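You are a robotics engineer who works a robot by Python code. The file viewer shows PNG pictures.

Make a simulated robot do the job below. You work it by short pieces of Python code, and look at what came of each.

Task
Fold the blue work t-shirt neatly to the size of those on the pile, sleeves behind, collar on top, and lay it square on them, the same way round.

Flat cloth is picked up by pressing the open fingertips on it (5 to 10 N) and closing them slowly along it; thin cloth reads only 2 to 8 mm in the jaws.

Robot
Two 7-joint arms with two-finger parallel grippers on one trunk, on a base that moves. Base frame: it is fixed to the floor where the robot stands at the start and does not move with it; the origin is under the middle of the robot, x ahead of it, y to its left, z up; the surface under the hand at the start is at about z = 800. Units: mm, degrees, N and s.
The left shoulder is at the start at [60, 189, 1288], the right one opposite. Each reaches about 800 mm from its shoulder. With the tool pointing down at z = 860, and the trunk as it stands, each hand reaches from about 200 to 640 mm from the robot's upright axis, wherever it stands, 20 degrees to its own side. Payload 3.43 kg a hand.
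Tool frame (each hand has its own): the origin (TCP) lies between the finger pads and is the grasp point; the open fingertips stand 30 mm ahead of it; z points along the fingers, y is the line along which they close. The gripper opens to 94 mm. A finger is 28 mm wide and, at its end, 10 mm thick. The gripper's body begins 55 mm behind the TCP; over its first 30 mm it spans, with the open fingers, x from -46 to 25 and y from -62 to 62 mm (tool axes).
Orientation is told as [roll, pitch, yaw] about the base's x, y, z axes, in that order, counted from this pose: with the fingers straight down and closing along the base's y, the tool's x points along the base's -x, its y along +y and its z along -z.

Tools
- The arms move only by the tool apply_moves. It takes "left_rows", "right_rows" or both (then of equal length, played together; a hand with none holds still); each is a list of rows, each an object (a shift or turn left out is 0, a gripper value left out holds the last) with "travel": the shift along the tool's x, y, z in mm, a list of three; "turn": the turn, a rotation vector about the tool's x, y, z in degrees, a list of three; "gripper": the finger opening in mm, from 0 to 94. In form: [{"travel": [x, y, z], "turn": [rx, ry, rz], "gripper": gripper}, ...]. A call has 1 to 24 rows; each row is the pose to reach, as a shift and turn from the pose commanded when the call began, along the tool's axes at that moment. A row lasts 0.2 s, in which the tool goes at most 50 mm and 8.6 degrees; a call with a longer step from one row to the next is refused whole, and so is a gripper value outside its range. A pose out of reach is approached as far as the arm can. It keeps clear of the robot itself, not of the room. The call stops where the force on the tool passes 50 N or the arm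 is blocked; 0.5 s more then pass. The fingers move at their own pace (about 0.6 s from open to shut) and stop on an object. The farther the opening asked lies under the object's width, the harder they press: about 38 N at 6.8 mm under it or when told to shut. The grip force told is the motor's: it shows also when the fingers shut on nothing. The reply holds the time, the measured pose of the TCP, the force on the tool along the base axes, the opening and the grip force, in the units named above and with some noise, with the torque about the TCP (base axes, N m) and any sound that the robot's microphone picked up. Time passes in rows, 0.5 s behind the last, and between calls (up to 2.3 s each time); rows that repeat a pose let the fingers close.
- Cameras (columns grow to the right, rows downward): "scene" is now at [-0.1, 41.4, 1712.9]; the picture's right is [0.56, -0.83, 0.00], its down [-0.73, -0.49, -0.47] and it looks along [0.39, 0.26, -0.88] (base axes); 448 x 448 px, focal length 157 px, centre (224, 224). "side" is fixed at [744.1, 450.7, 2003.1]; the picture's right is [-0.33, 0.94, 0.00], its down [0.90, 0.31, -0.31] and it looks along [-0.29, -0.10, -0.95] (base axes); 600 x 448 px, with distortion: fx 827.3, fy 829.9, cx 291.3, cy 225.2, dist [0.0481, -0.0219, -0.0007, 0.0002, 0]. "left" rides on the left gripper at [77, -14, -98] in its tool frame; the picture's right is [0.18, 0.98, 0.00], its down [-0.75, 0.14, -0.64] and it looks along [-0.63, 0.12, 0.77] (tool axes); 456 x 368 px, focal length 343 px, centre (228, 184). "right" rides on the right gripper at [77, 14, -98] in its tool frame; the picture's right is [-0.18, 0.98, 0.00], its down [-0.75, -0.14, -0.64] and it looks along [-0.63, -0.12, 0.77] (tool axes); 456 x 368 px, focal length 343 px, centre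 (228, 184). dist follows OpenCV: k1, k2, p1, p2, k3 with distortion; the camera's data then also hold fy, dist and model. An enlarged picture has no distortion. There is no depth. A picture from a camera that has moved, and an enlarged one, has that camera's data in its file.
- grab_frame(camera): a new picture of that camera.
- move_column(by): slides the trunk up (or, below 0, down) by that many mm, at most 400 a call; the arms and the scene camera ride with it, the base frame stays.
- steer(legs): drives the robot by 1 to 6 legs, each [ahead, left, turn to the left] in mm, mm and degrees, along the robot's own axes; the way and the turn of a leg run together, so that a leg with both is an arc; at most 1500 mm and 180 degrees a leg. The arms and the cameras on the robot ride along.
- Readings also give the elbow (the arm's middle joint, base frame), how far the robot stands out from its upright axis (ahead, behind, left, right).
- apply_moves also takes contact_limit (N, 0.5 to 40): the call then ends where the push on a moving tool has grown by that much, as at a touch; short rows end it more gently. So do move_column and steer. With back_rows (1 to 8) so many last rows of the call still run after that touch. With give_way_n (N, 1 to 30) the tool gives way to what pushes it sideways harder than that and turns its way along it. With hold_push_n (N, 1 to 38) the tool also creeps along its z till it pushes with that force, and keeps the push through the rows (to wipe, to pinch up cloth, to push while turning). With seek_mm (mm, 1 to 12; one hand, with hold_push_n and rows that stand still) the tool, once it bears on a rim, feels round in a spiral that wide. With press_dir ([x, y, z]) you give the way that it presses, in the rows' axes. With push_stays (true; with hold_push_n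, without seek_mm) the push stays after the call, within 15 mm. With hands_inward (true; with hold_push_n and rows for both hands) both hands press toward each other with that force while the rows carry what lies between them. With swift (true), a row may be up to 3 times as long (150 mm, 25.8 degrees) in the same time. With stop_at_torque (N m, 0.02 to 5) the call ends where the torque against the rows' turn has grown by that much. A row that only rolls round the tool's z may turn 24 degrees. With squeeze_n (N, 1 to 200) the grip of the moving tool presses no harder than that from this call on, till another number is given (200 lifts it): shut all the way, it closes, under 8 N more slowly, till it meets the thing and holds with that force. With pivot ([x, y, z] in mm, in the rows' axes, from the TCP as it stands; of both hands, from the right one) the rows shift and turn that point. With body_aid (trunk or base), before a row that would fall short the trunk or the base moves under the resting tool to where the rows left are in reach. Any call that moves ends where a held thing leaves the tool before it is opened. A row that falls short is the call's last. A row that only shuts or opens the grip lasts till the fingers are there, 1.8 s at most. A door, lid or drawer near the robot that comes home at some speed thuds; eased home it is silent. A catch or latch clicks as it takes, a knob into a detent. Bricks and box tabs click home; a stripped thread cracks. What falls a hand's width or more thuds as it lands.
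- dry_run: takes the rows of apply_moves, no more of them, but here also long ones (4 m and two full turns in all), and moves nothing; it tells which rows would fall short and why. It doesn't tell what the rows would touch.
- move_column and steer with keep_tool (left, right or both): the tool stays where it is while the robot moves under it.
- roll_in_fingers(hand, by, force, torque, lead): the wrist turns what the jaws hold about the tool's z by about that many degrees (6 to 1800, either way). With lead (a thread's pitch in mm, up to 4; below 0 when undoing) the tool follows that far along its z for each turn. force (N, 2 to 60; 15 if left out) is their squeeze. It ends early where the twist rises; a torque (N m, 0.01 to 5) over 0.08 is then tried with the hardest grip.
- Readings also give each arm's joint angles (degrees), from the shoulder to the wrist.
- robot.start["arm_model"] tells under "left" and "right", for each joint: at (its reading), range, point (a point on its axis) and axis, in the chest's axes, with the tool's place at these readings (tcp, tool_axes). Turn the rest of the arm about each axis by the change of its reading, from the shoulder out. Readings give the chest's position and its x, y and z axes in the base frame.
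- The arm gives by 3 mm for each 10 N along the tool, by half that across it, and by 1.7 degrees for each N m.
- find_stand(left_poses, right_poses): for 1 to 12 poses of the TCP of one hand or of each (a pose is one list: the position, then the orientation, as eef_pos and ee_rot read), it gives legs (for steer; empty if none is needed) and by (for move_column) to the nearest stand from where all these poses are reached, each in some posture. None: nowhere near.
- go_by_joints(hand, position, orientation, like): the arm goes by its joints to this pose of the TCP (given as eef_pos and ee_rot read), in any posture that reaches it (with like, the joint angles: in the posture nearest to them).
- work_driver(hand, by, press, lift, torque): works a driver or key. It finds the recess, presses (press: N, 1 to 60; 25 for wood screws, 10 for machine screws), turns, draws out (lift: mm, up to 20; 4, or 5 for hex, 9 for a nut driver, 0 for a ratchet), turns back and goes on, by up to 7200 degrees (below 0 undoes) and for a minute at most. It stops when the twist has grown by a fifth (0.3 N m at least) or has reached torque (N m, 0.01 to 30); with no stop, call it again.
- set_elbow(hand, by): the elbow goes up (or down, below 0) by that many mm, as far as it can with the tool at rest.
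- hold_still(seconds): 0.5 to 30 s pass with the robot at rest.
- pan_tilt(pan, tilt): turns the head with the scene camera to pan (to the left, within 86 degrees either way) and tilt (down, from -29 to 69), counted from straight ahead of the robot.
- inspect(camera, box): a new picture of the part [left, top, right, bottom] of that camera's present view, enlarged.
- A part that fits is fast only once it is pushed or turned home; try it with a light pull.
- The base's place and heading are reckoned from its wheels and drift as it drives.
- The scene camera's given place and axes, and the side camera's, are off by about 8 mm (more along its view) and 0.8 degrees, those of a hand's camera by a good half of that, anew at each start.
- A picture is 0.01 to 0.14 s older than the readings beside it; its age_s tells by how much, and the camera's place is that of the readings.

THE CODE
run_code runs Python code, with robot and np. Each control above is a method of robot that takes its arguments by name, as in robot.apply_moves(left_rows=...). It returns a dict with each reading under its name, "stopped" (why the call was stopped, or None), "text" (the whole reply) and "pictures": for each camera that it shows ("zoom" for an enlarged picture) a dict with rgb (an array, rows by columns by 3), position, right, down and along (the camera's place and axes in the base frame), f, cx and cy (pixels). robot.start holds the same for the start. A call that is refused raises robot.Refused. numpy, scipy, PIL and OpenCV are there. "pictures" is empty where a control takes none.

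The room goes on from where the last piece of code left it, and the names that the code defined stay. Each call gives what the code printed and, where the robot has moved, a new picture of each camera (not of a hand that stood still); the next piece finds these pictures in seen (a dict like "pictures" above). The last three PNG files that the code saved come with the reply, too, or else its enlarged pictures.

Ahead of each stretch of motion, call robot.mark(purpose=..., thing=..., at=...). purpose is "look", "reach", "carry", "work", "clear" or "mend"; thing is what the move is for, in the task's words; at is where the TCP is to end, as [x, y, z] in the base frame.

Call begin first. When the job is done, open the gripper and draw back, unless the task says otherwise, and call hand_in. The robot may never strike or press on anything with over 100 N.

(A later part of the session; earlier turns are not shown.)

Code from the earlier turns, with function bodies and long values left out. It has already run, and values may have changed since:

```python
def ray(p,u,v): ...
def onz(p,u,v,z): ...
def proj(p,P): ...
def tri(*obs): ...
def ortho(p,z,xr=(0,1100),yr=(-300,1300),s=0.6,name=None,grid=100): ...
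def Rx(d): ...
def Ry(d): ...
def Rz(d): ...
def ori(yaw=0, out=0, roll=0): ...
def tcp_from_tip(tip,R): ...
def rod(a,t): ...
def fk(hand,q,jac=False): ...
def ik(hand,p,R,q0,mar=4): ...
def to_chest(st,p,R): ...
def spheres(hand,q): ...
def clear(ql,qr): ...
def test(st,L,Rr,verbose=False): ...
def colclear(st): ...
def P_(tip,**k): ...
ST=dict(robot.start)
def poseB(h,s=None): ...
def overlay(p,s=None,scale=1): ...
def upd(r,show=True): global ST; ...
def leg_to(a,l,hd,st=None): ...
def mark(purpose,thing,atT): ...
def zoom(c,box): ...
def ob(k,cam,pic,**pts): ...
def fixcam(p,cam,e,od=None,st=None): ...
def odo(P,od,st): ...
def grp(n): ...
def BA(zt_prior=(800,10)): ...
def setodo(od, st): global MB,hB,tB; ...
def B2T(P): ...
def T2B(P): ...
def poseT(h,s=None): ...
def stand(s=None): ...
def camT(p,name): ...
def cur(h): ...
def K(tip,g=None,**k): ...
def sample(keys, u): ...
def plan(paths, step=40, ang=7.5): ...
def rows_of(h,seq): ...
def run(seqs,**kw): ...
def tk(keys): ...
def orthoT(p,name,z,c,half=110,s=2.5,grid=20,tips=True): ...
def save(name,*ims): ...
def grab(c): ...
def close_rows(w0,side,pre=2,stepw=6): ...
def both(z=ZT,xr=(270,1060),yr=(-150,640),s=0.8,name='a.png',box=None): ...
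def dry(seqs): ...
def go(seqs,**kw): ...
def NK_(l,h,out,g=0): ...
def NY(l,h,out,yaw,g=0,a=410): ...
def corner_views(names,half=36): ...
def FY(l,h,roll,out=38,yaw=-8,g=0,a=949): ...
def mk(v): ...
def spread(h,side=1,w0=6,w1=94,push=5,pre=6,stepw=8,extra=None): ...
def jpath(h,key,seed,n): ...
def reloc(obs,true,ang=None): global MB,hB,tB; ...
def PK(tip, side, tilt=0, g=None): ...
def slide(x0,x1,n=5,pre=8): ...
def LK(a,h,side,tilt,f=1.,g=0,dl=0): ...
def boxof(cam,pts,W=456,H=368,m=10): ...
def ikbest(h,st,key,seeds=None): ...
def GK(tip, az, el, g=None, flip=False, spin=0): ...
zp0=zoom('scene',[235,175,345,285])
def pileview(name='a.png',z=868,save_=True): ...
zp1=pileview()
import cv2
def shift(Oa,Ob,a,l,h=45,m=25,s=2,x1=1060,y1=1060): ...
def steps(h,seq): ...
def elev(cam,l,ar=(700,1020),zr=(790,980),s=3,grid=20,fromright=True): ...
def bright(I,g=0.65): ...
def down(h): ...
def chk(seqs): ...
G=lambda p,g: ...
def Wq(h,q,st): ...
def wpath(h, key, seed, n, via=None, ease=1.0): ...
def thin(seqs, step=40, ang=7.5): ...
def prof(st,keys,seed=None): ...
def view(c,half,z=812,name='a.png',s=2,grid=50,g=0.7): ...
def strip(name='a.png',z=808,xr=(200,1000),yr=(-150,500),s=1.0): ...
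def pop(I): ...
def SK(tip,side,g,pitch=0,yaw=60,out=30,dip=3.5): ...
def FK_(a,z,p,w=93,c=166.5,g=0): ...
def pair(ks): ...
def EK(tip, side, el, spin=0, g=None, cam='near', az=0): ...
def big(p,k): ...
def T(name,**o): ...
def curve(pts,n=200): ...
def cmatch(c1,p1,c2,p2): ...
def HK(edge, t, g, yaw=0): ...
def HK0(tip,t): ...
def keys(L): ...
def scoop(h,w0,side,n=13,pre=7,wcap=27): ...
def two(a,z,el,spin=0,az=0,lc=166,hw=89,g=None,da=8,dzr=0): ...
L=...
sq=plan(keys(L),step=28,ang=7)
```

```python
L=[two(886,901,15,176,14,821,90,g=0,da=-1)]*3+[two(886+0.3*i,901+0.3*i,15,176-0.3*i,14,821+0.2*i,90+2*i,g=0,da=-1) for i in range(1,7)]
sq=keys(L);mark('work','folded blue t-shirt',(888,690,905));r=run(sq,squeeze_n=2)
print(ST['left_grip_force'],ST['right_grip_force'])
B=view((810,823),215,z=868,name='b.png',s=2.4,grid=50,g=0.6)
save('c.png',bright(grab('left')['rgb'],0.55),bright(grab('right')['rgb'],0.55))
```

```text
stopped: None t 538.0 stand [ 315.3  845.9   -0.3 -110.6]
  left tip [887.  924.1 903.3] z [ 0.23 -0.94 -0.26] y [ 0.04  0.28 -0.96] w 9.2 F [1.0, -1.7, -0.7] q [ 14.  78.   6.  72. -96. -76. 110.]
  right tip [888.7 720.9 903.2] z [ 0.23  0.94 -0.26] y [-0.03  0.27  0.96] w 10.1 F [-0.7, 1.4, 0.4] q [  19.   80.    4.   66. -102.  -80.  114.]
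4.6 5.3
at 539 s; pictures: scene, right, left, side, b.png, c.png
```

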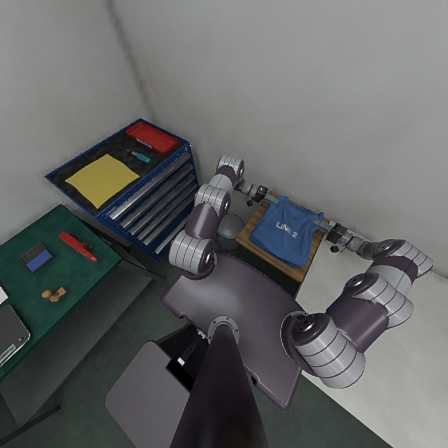

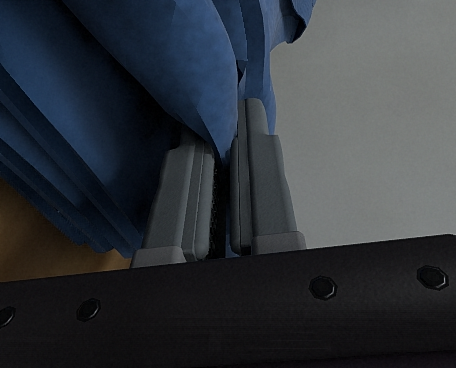

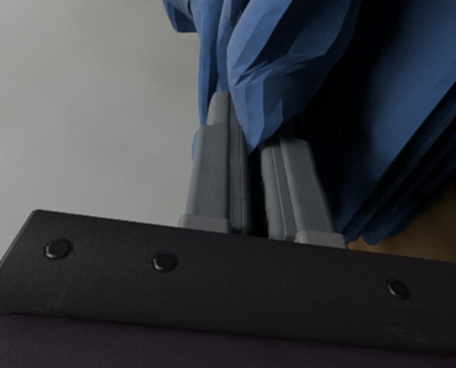

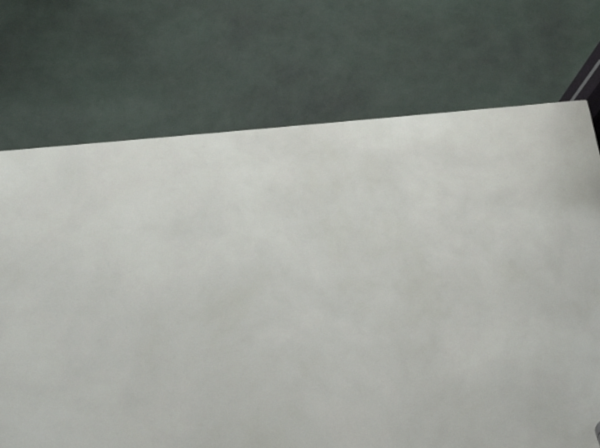

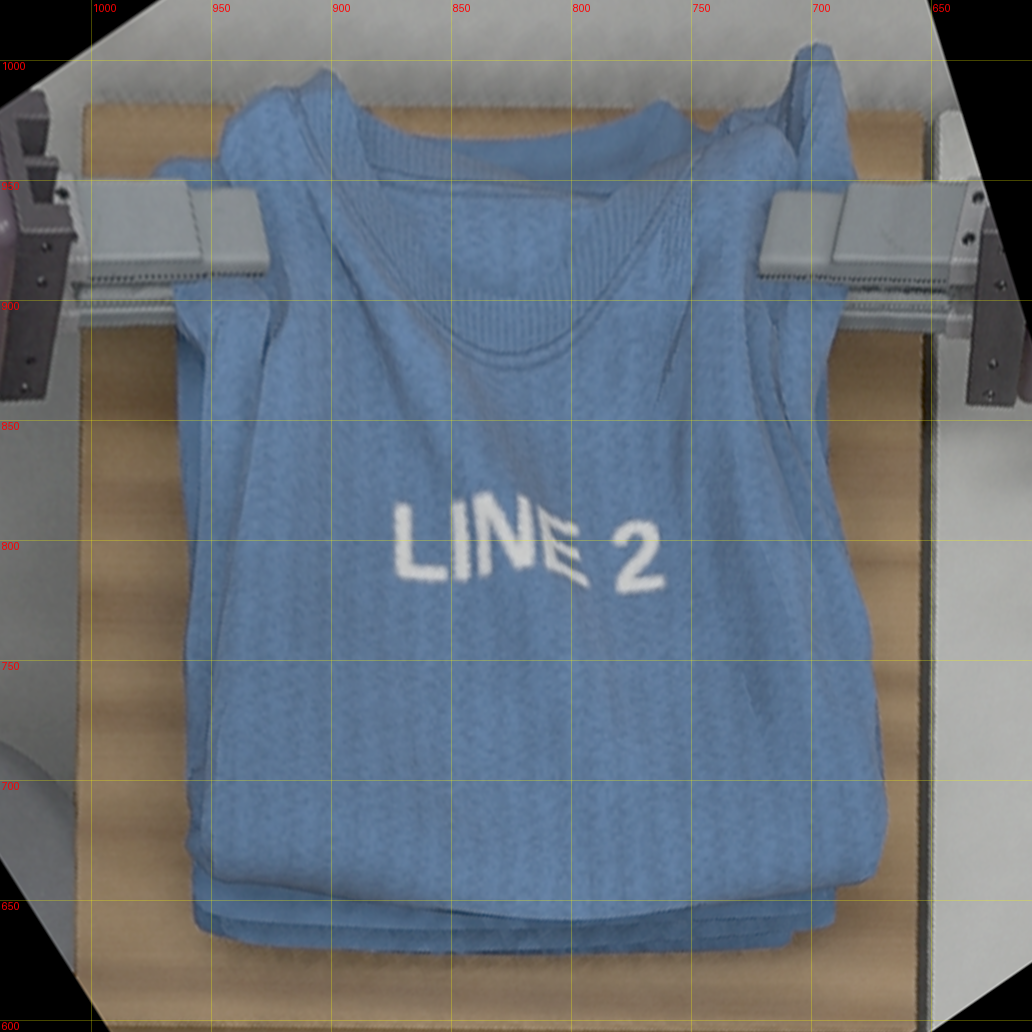

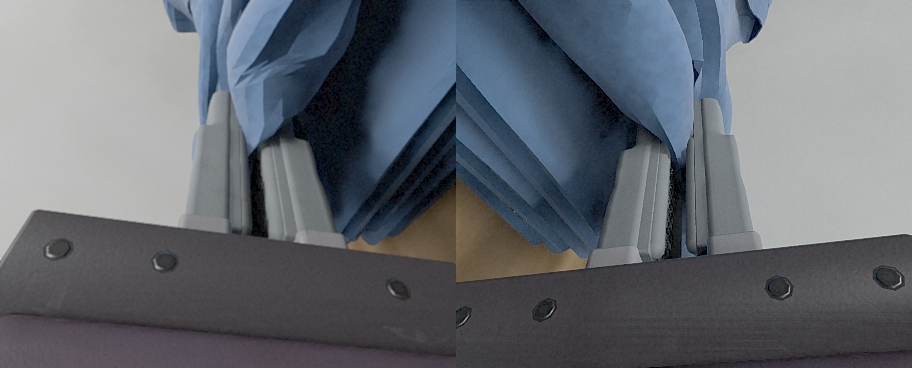

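```python
L=[two(888+0.2*i,903+0.3*i,15,174-0.6*i,14,822.4+0.3*i,102+2*i,g=0,da=-1) for i in range(1,7)]
sq=keys(L);r=run(sq,squeeze_n=2)
print(ST['left_grip_force'],ST['right_grip_force'])
B=view((810,823),215,z=868,name='b.png',s=2.4,grid=50,g=0.6)
A=view((935,823),130,z=900,name='a.png',s=4,grid=50,g=0.6)
save('c.png',bright(grab('left')['rgb'],0.55),bright(grab('right')['rgb'],0.55))
```

```text
stopped: None t 543.0 stand [ 315.3  845.9   -0.3 -110.6]
  left tip [888.9 936.9 904.6] z [ 0.23 -0.94 -0.25] y [ 0.1   0.28 -0.95] w 9.2 F [1.8, -3.8, -0.8] q [ 15.  78.   5.  70. -98. -78. 107.]
  right tip [890.4 709.9 904.8] z [ 0.23  0.94 -0.26] y [-0.1   0.29  0.95] w 10.1 F [-1.8, 3.6, 0.3] q [  20.   81.    4.   65. -103.  -80.  111.]
3.7 4.6
at 545 s; pictures: scene, right, left, side, b.png, a.png, c.png
```

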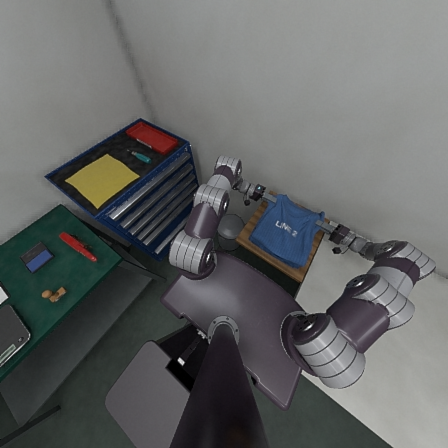

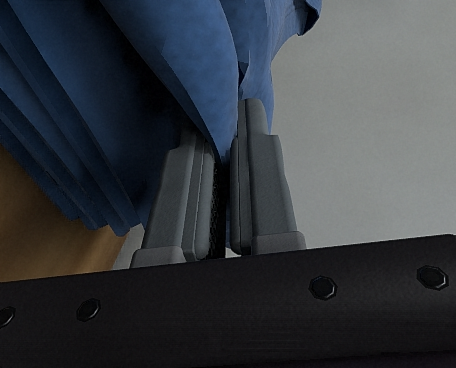

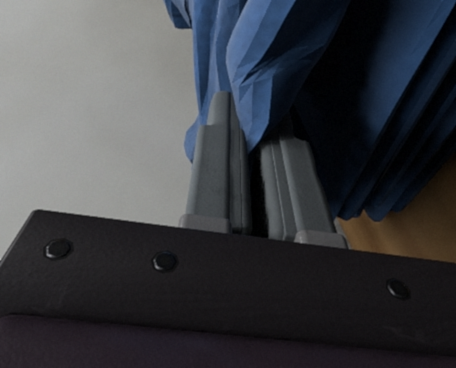

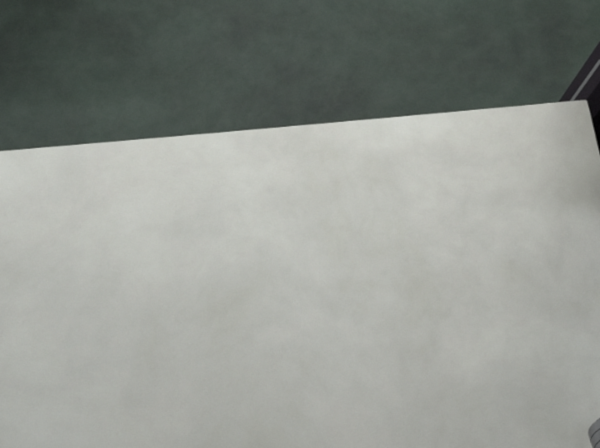

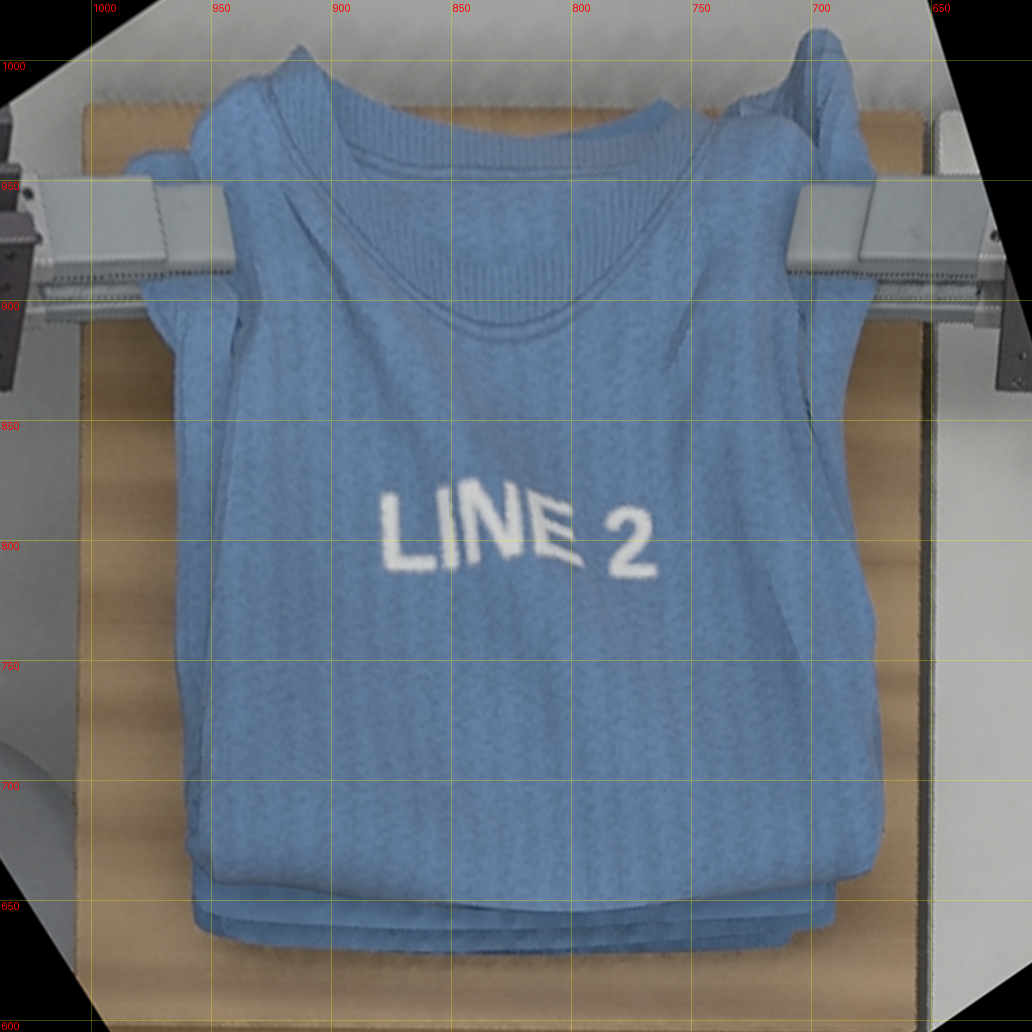

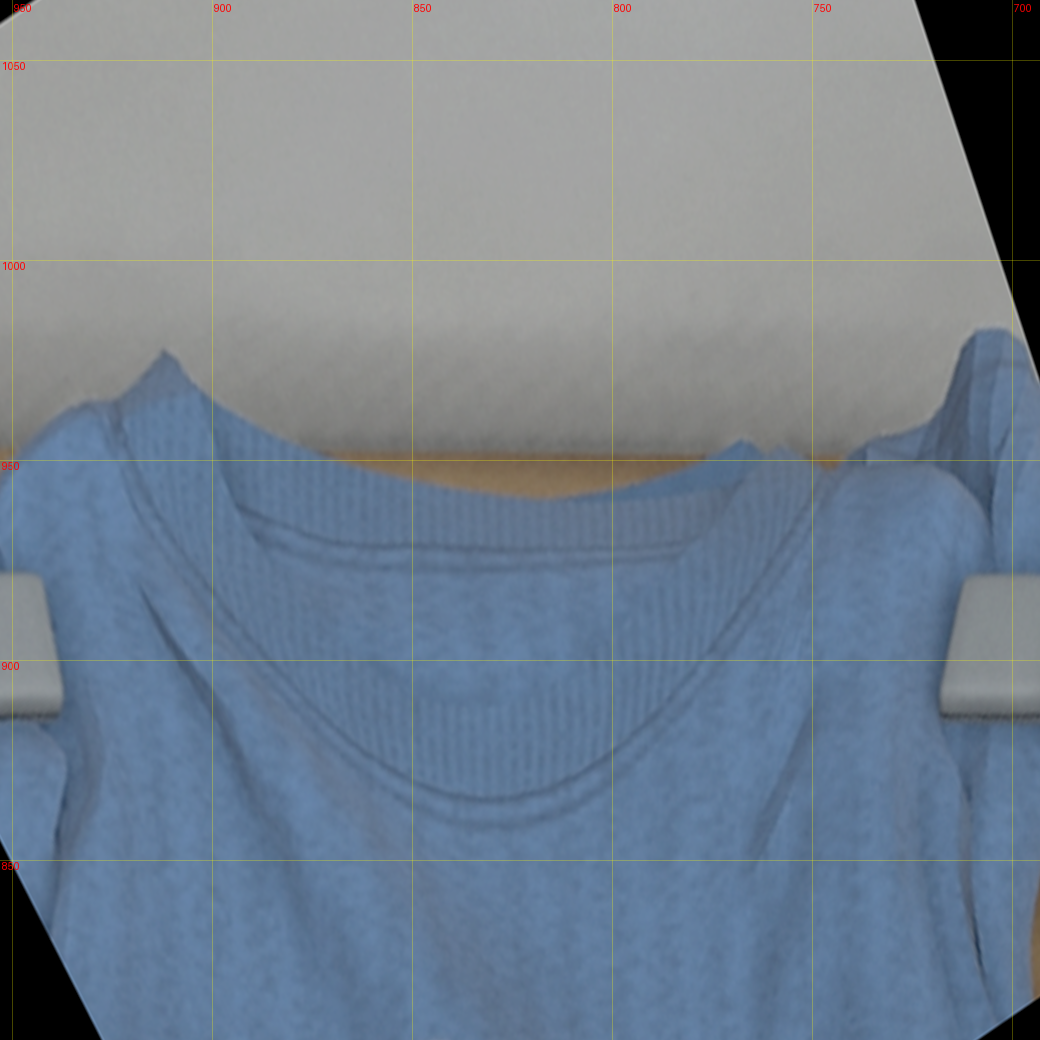

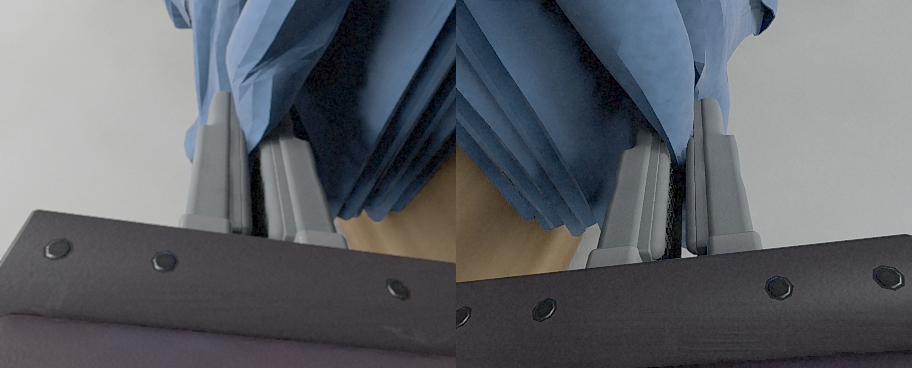

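```python
L=[two(890+0.7*i,904.7-3.3*i,15,170.4+1.0*i,14,823.6,113.6,g=0,da=-1) for i in range(1,7)]
sq=keys(L);mark('carry','folded blue t-shirt',(887,682,893));r=run(sq,squeeze_n=2)
B=view((810,823),215,z=868,name='b.png',s=2.4,grid=50,g=0.6)
save('c.png',bright(grab('left')['rgb'],0.55),bright(grab('right')['rgb'],0.55))
```

```text
stopped: None t 546.1 stand [ 315.3  845.9   -0.3 -110.6]
  left tip [893.  938.  884.9] z [ 0.23 -0.94 -0.27] y [-0.    0.27 -0.96] w 9.0 F [1.8, -3.4, -0.3] q [ 15.  82.   4.  66. -98. -77. 114.]
  right tip [895.8 710.6 885.4] z [ 0.23  0.94 -0.26] y [-0.    0.26  0.96] w 10.1 F [-1.5, 3.1, 0.6] q [  20.   86.    2.   60. -103.  -81.  118.]
at 547 s; pictures: scene, right, left, side, b.png, c.png
```

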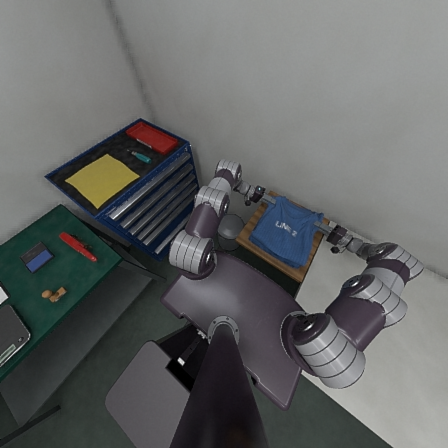

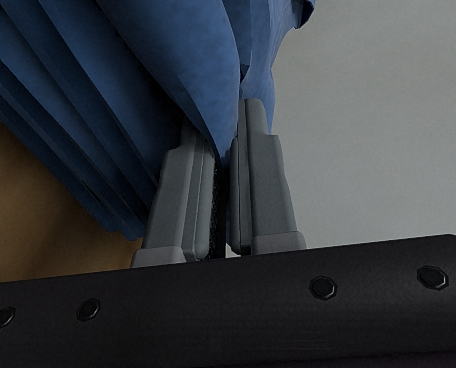

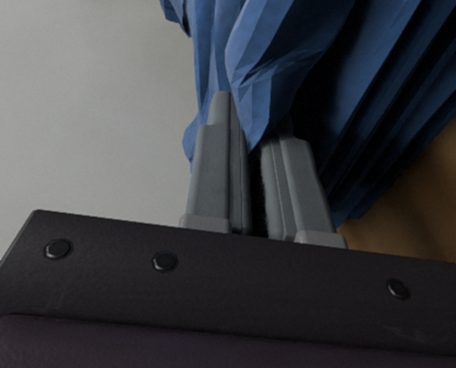

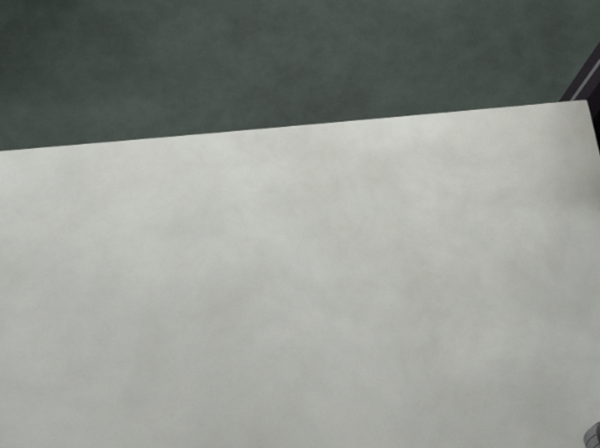

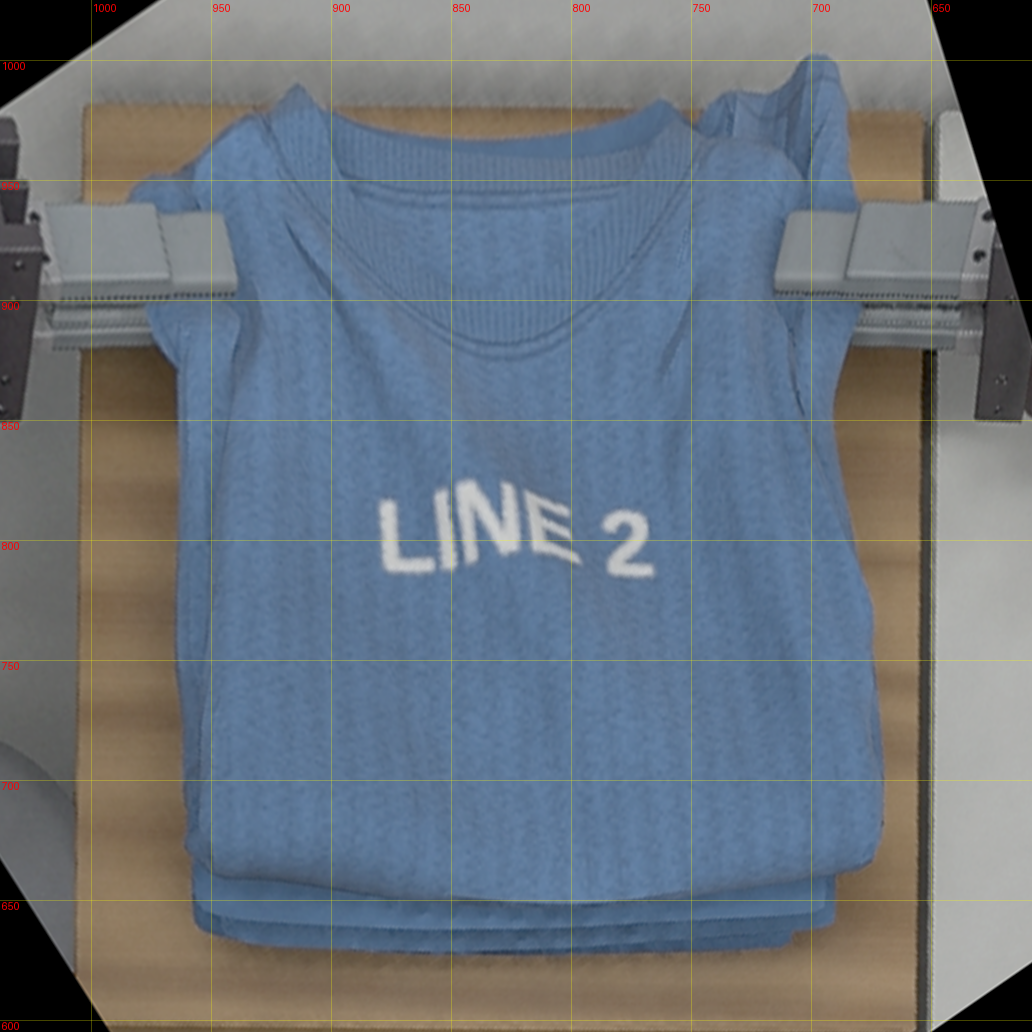

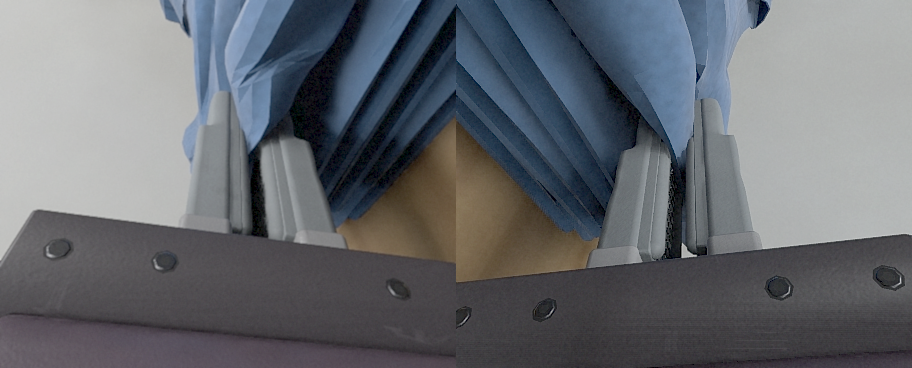

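```python
L=[two(894,883,15,176.4,14,823.8,113.6,g=13.5,da=-1)]*3+[two(894,883,15,176.4,14,823.8,113.6+d,g=g,da=-1) for d,g in((2,13.5),(5,13.5),(9,13.5),(14,13.5),(20,17),(27,17),(35,17),(44,17),(54,20),(66,20))]
sq=keys(L);print(dry(sq));mark('clear','folded blue t-shirt',(887,616,891));r=run(sq,squeeze_n=200)
B=view((810,823),215,z=868,name='b.png',s=2.4,grid=50,g=0.6)
save('c.png',bright(grab('left')['rgb'],0.55),bright(grab('right')['rgb'],0.55))
```

```text
13 rows; every row is in reach
True
stopped: None t 553.2 stand [ 315.3  845.9   -0.3 -110.6]
  left tip [ 892.4 1004.7  882.8] z [ 0.24 -0.94 -0.26] y [-0.    0.27 -0.96] w 20.2 F [0.7, -0.7, -0.6] q [  23.   87.    2.   59. -105.  -82.  119.]
  right tip [895.1 643.7 883.7] z [ 0.23  0.94 -0.26] y [0.01 0.27 0.96] w 20.5 F [-0.2, 0.6, 0.5] q [  27.   93.   -2.   50. -109.  -86.  125.]
at 553 s; pictures: scene, right, left, side, b.png, c.png
```

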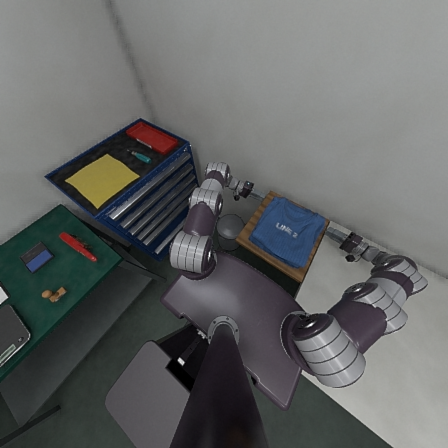

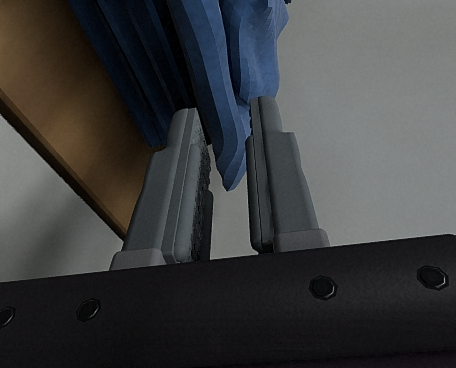

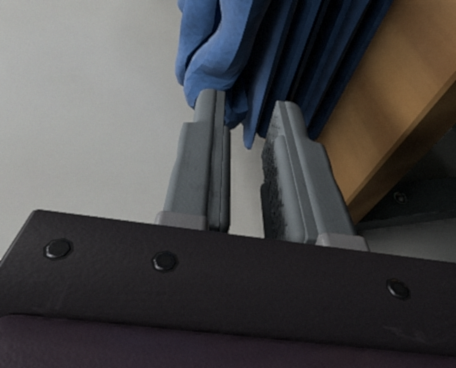

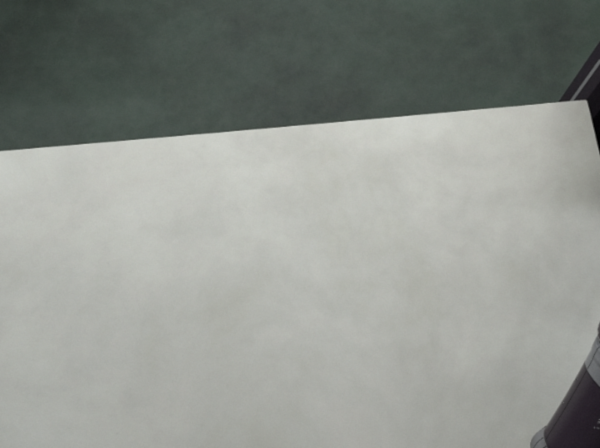

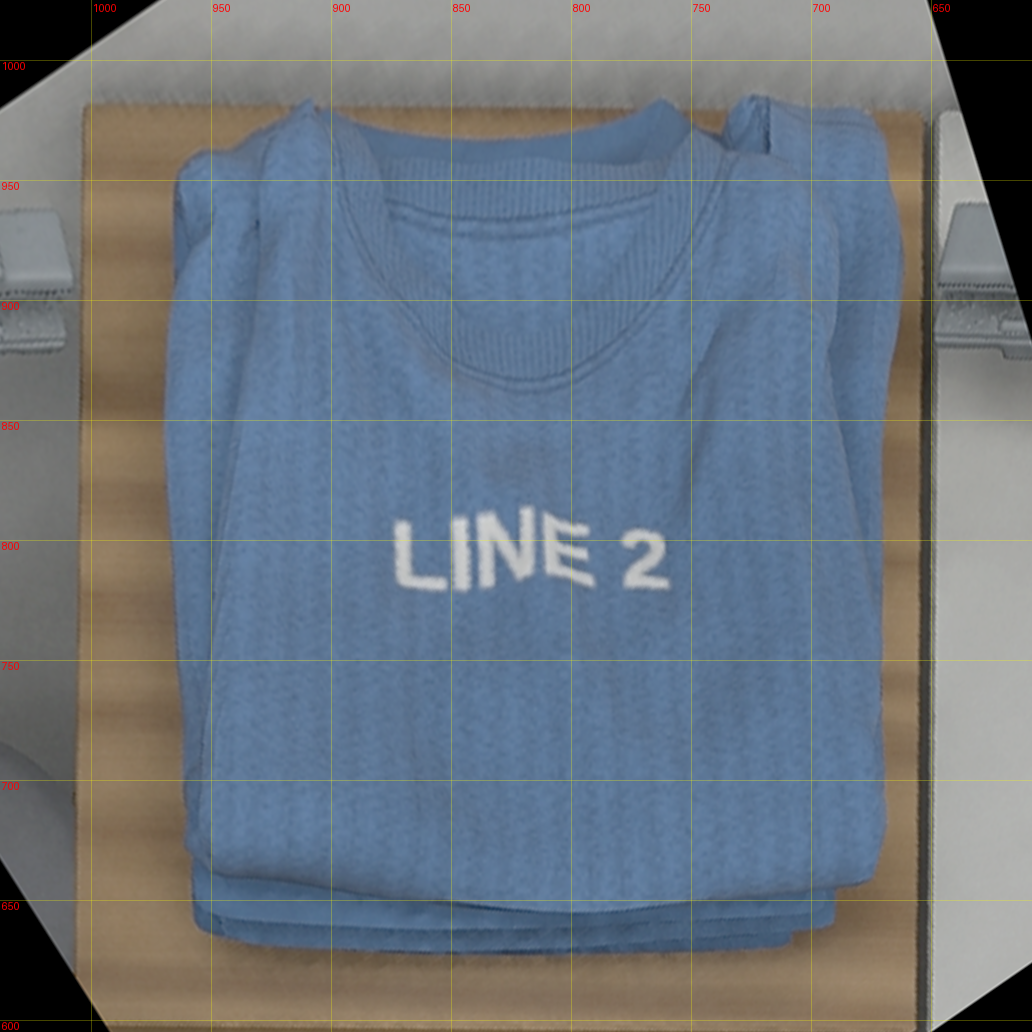

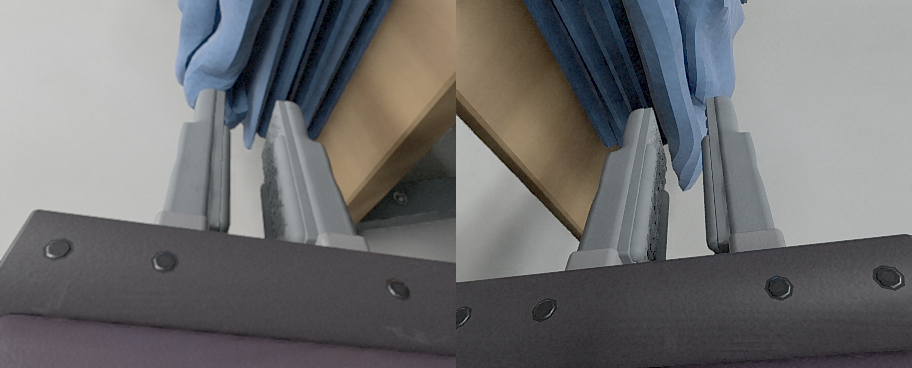

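```python
zp=pileview(save_=False);save('a.png',cv2.resize(bright(zp['rgb'],0.65),None,fx=2.2,fy=2.2,interpolation=cv2.INTER_CUBIC))
gl=grab('left');gr=grab('right')
save('b.png',elev(camT(gl,'left'),965,ar=(800,1030),zr=(790,920),s=4,grid=20),elev(camT(gr,'right'),672,ar=(800,1030),zr=(790,920),s=4,grid=20))
print(camT(gl,'left')['position'],camT(gr,'right')['position'])
zl=zoom('left',[150,0,400,200]);zr=zoom('right',[70,0,320,200])
save('c.png',cv2.resize(np.rot90(bright(zl['rgb'],0.55),-1),None,fx=1.8,fy=1.8,interpolation=cv2.INTER_CUBIC),cv2.resize(np.rot90(bright(zr['rgb'],0.55),1),None,fx=1.8,fy=1.8,interpolation=cv2.INTER_CUBIC))
```

```text
[ 793.25 1103.28  930.85] [793.5  543.59 926.44]
at 553 s; pictures: a.png, b.png, c.png
```

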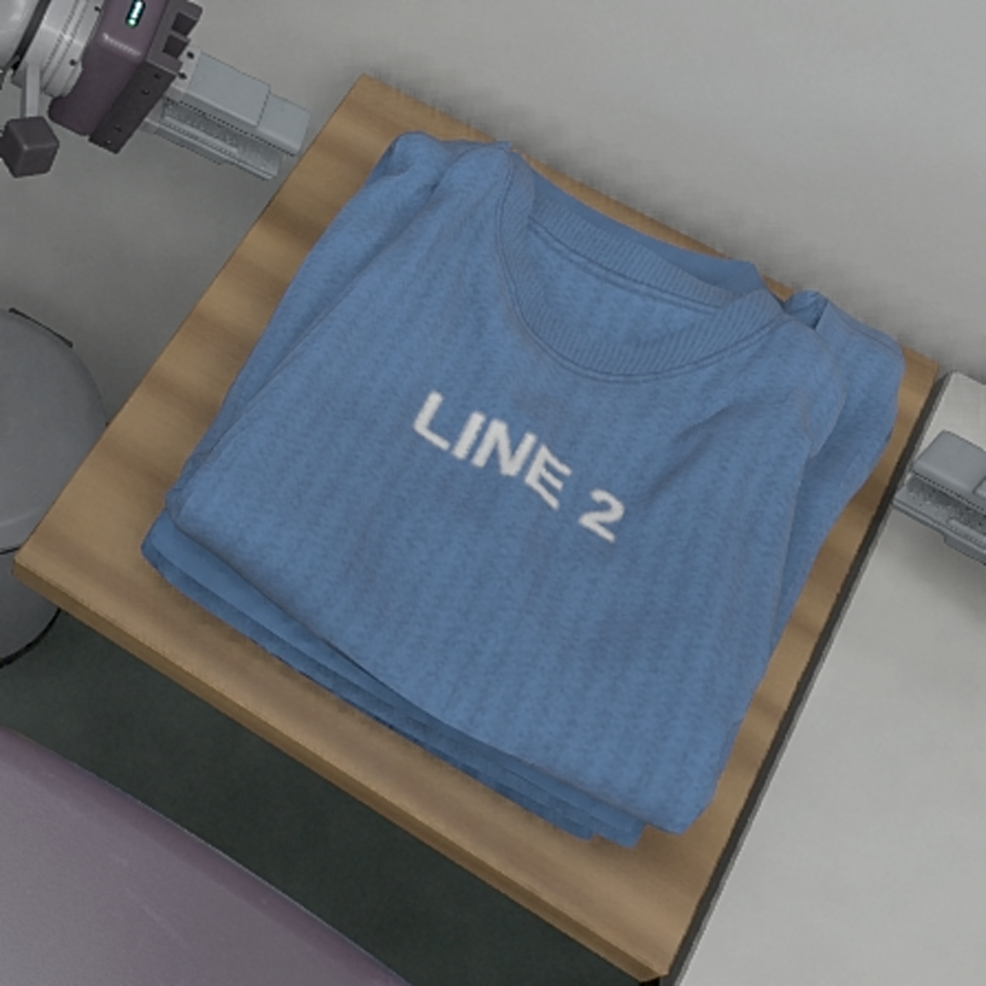

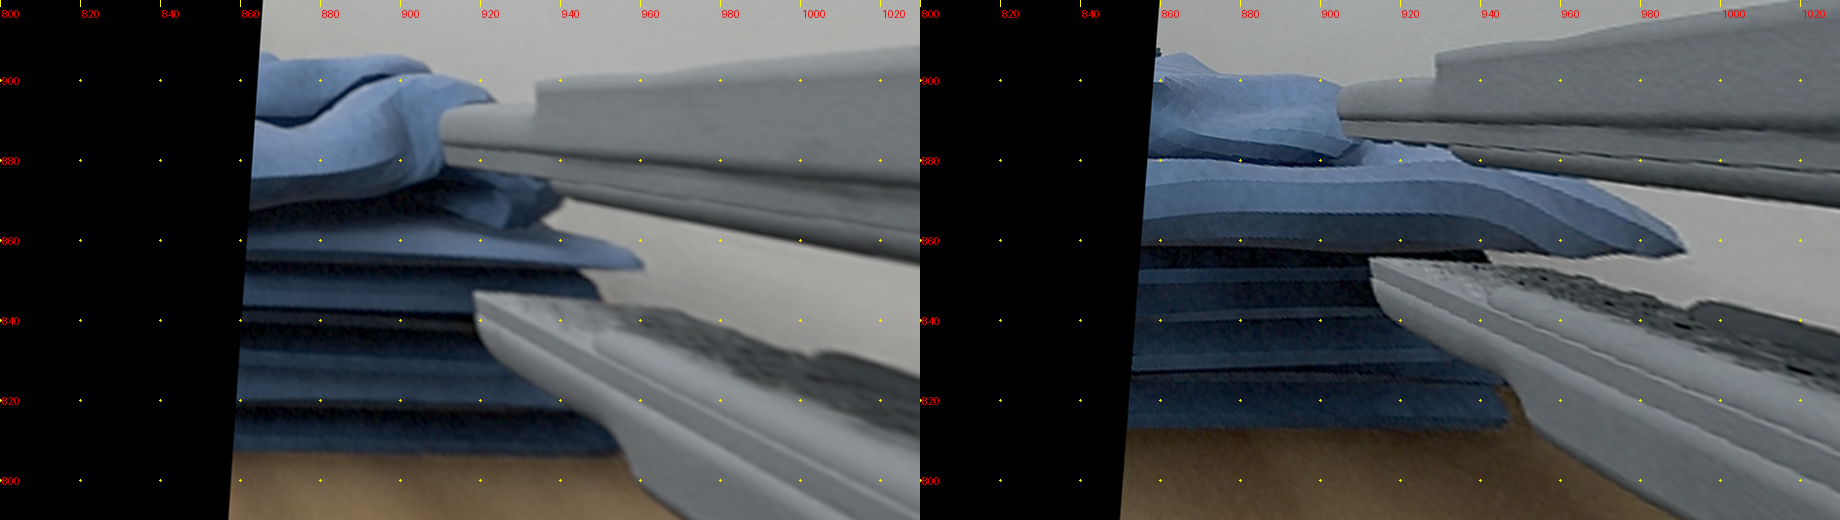

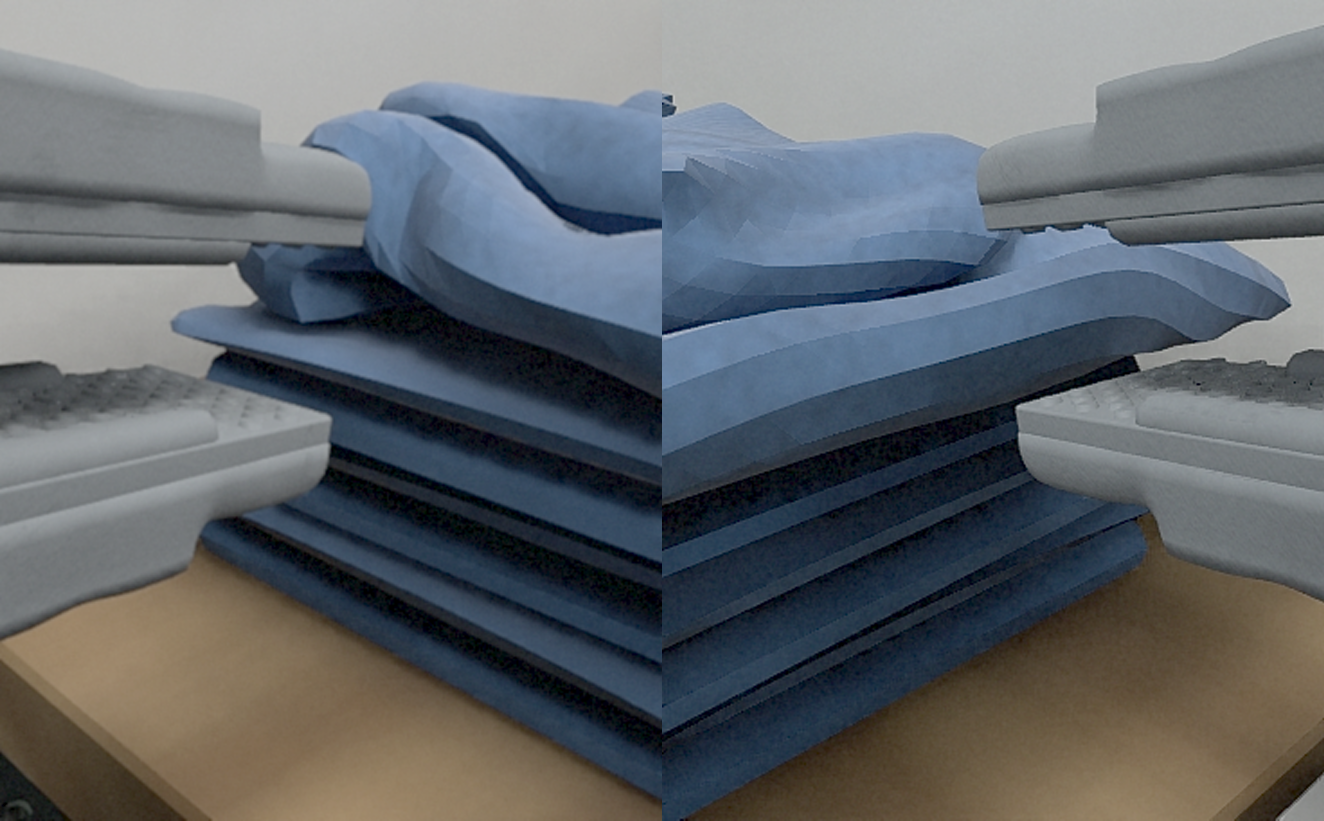

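```python
def ort(p,z,s=2,grid=50):
    q=dict(camT(p,'scene'));q['rgb']=bright(q['rgb'],0.7);return np.array(ortho(q,z,xr=(590,1050),yr=(610,1040),s=s,grid=grid))
print(camT(zp0,'scene')['position'],camT(zp1,'scene')['position'])
save('a.png',ort(zp0,855),ort(zp1,855));save('b.png',ort(zp,872))
def outline(p,z):
    c=camT(p,'scene');A,Lq=np.meshgrid(np.arange(590,1050,1.),np.arange(610,1040,1.),indexing='ij')
    uv=proj(c,np.stack([A,Lq,np.full_like(A,z)],-1)).astype(np.float32);I=cv2.remap(c['rgb'],uv[...,0]-0.5,uv[...,1]-0.5,cv2.INTER_LINEAR).astype(float)
    m=((I[...,2]>I[...,0]*1.25)&(I[...,2]>25)).astype(np.uint8);m=cv2.morphologyEx(m,cv2.MORPH_OPEN,np.ones((3,3),np.uint8))
    cs,_=cv2.findContours(m,cv2.RETR_EXTERNAL,cv2.CHAIN_APPROX_NONE);cn=max(cs,key=cv2.contourArea);M=np.zeros_like(m);cv2.drawContours(M,[cn],-1,1,-1)
    print('rect',cv2.minAreaRect(cn),'area',M.sum())
    for a in(670,700,750,800,850,900,930,950):
        w=np.where(M[a-590])[0]
        if len(w):print(a,w[0]+610,w[-1]+610,w[-1]-w[0],(w[0]+w[-1])/2+610)
    return M
M0=outline(zp0,853);M=outline(zp,872)
```

```text
[ 241.37  883.34 1733.57] [ 341.43  883.47 1733.56]
rect ((218.5, 238.0), (400.0, 359.0), 90.0) area 119811
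670 673 960 287 816.5
700 666 971 305 818.5
750 661 974 313 817.5
800 657 981 324 819.0
850 653 990 337 821.5
900 651 1001 350 826.0
930 655 1007 352 831.0
950 661 1005 344 833.0
rect ((205.5, 213.5), (355.0, 305.0), 90.0) area 99488
670 672 959 287 815.5
700 671 960 289 815.5
750 672 962 290 817.0
800 672 965 293 818.5
850 671 968 297 819.5
900 664 964 300 814.0
930 665 964 299 814.5
950 670 961 291 815.5
at 553 s; pictures: a.png, b.png
```

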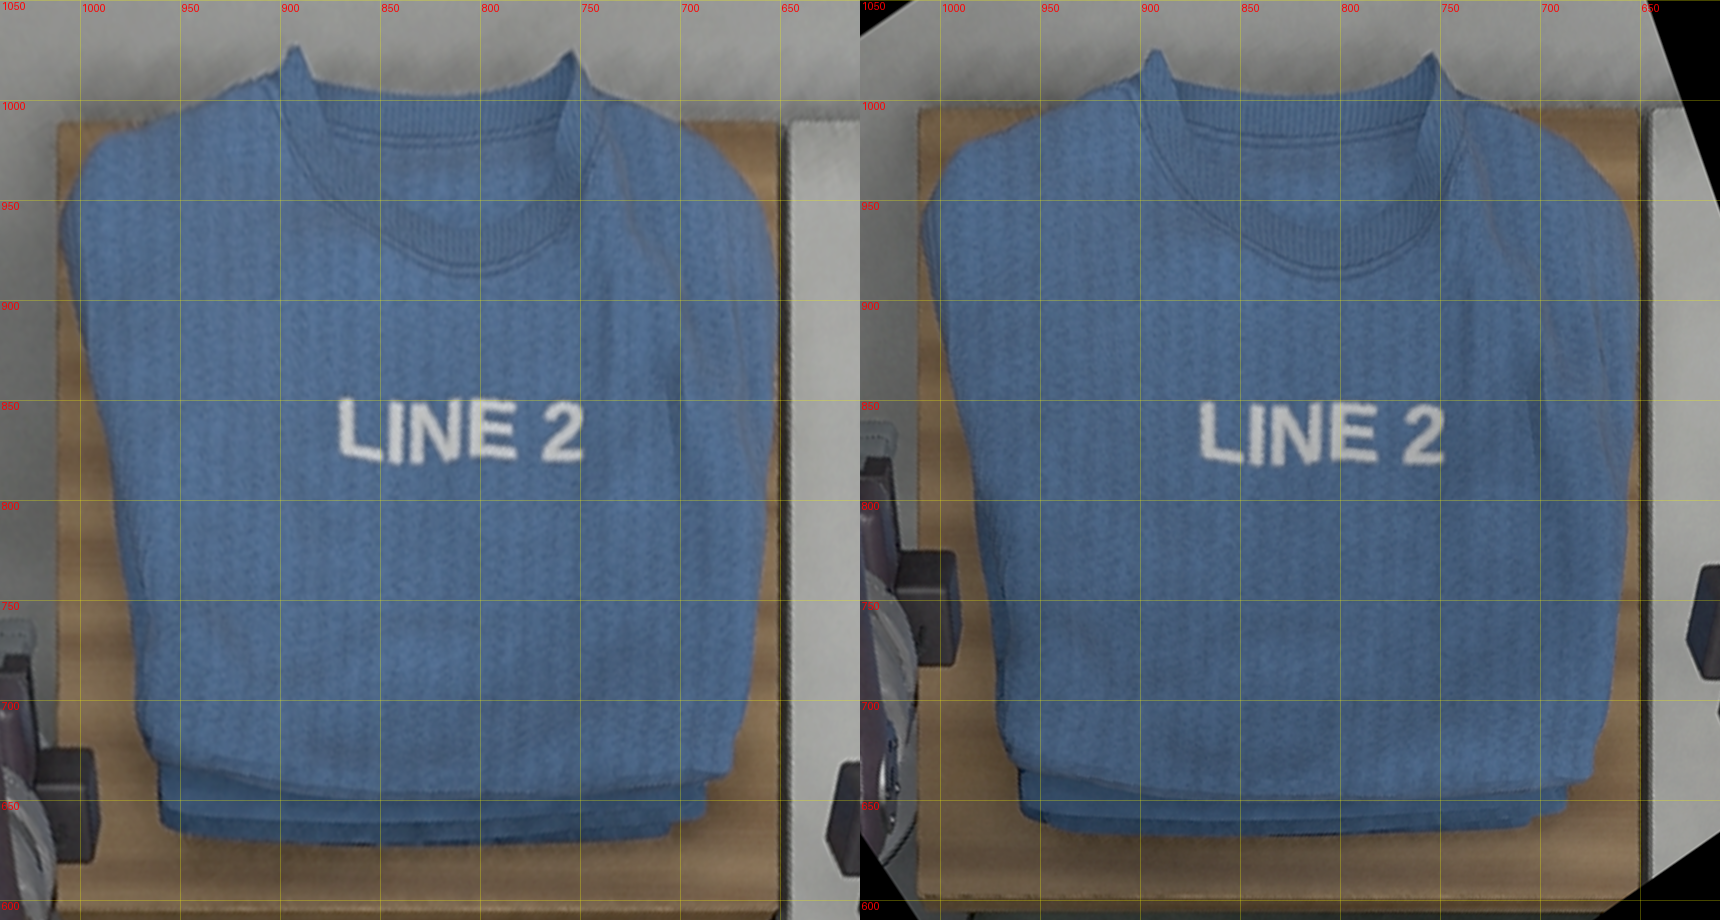

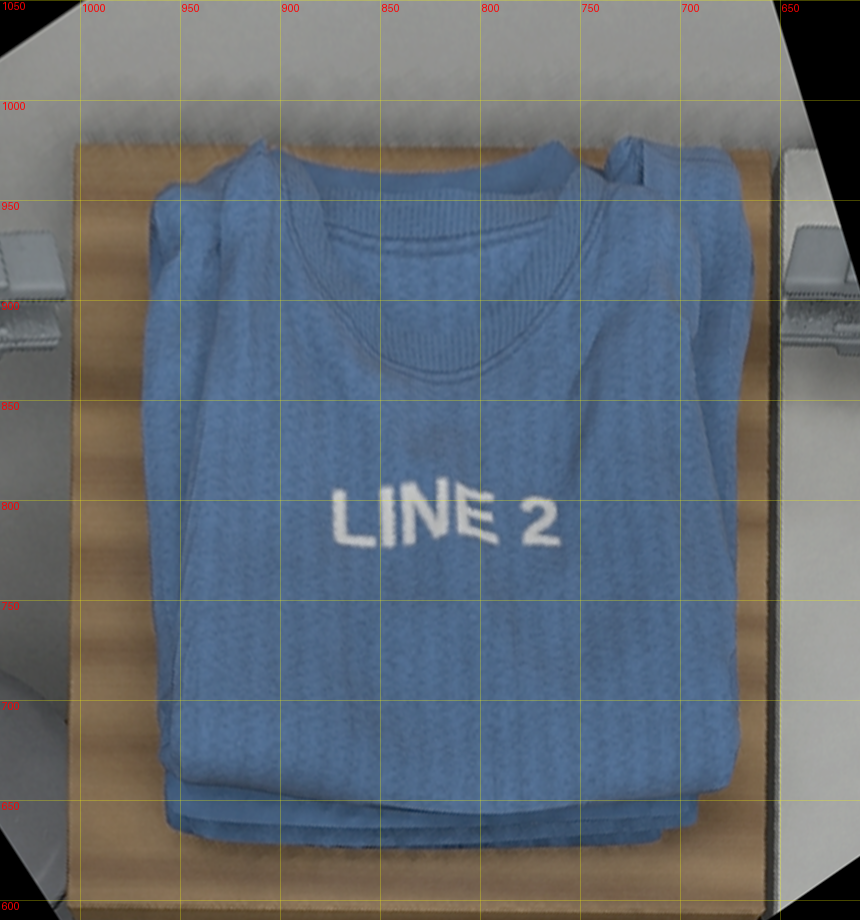

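```python
def kk(tl,tr,gl,gr):return {'left':EK(tl,1,15,178,gl,'far',14),'right':EK(tr,-1,15,178,gr,'far',14)}
L=[kk((868,995,883),(870,646,872),28,30),kk((860,980,882.5),(860,656,868.5),28,30),kk((864,954,882),(865,681,868),28,30)]
sq=plan(keys(L),step=12);mark('reach','folded blue t-shirt',tcp_from_tip(*L[-1]['right'][:2]));r=go(sq)
B=view((810,823),215,z=872,name='b.png',s=2.2,grid=50,g=0.6)
zl=zoom('left',[130,0,380,200]);zr=zoom('right',[90,0,340,200])
save('c.png',cv2.resize(np.rot90(bright(zl['rgb'],0.55),-1),None,fx=1.5,fy=1.5,interpolation=cv2.INTER_CUBIC),cv2.resize(np.rot90(bright(zr['rgb'],0.55),1),None,fx=1.5,fy=1.5,interpolation=cv2.INTER_CUBIC))
```

```text
8 rows; every row is in reach
stopped: None t 555.4 stand [ 315.3  845.9   -0.3 -110.6]
  left tip [864.  954.4 881.4] z [ 0.23 -0.94 -0.26] y [-0.02  0.26 -0.97] w 28.3 F [0.2, 0.6, -0.6] q [  18.   79.    8.   71. -100.  -78.  110.]
  right tip [865.3 681.1 867.1] z [ 0.23  0.94 -0.26] y [0.03 0.26 0.97] w 29.5 F [-0.3, 0.6, 0.9] q [  24.   86.    5.   62. -106.  -82.  115.]
at 556 s; pictures: scene, right, left, side, b.png, c.png
```

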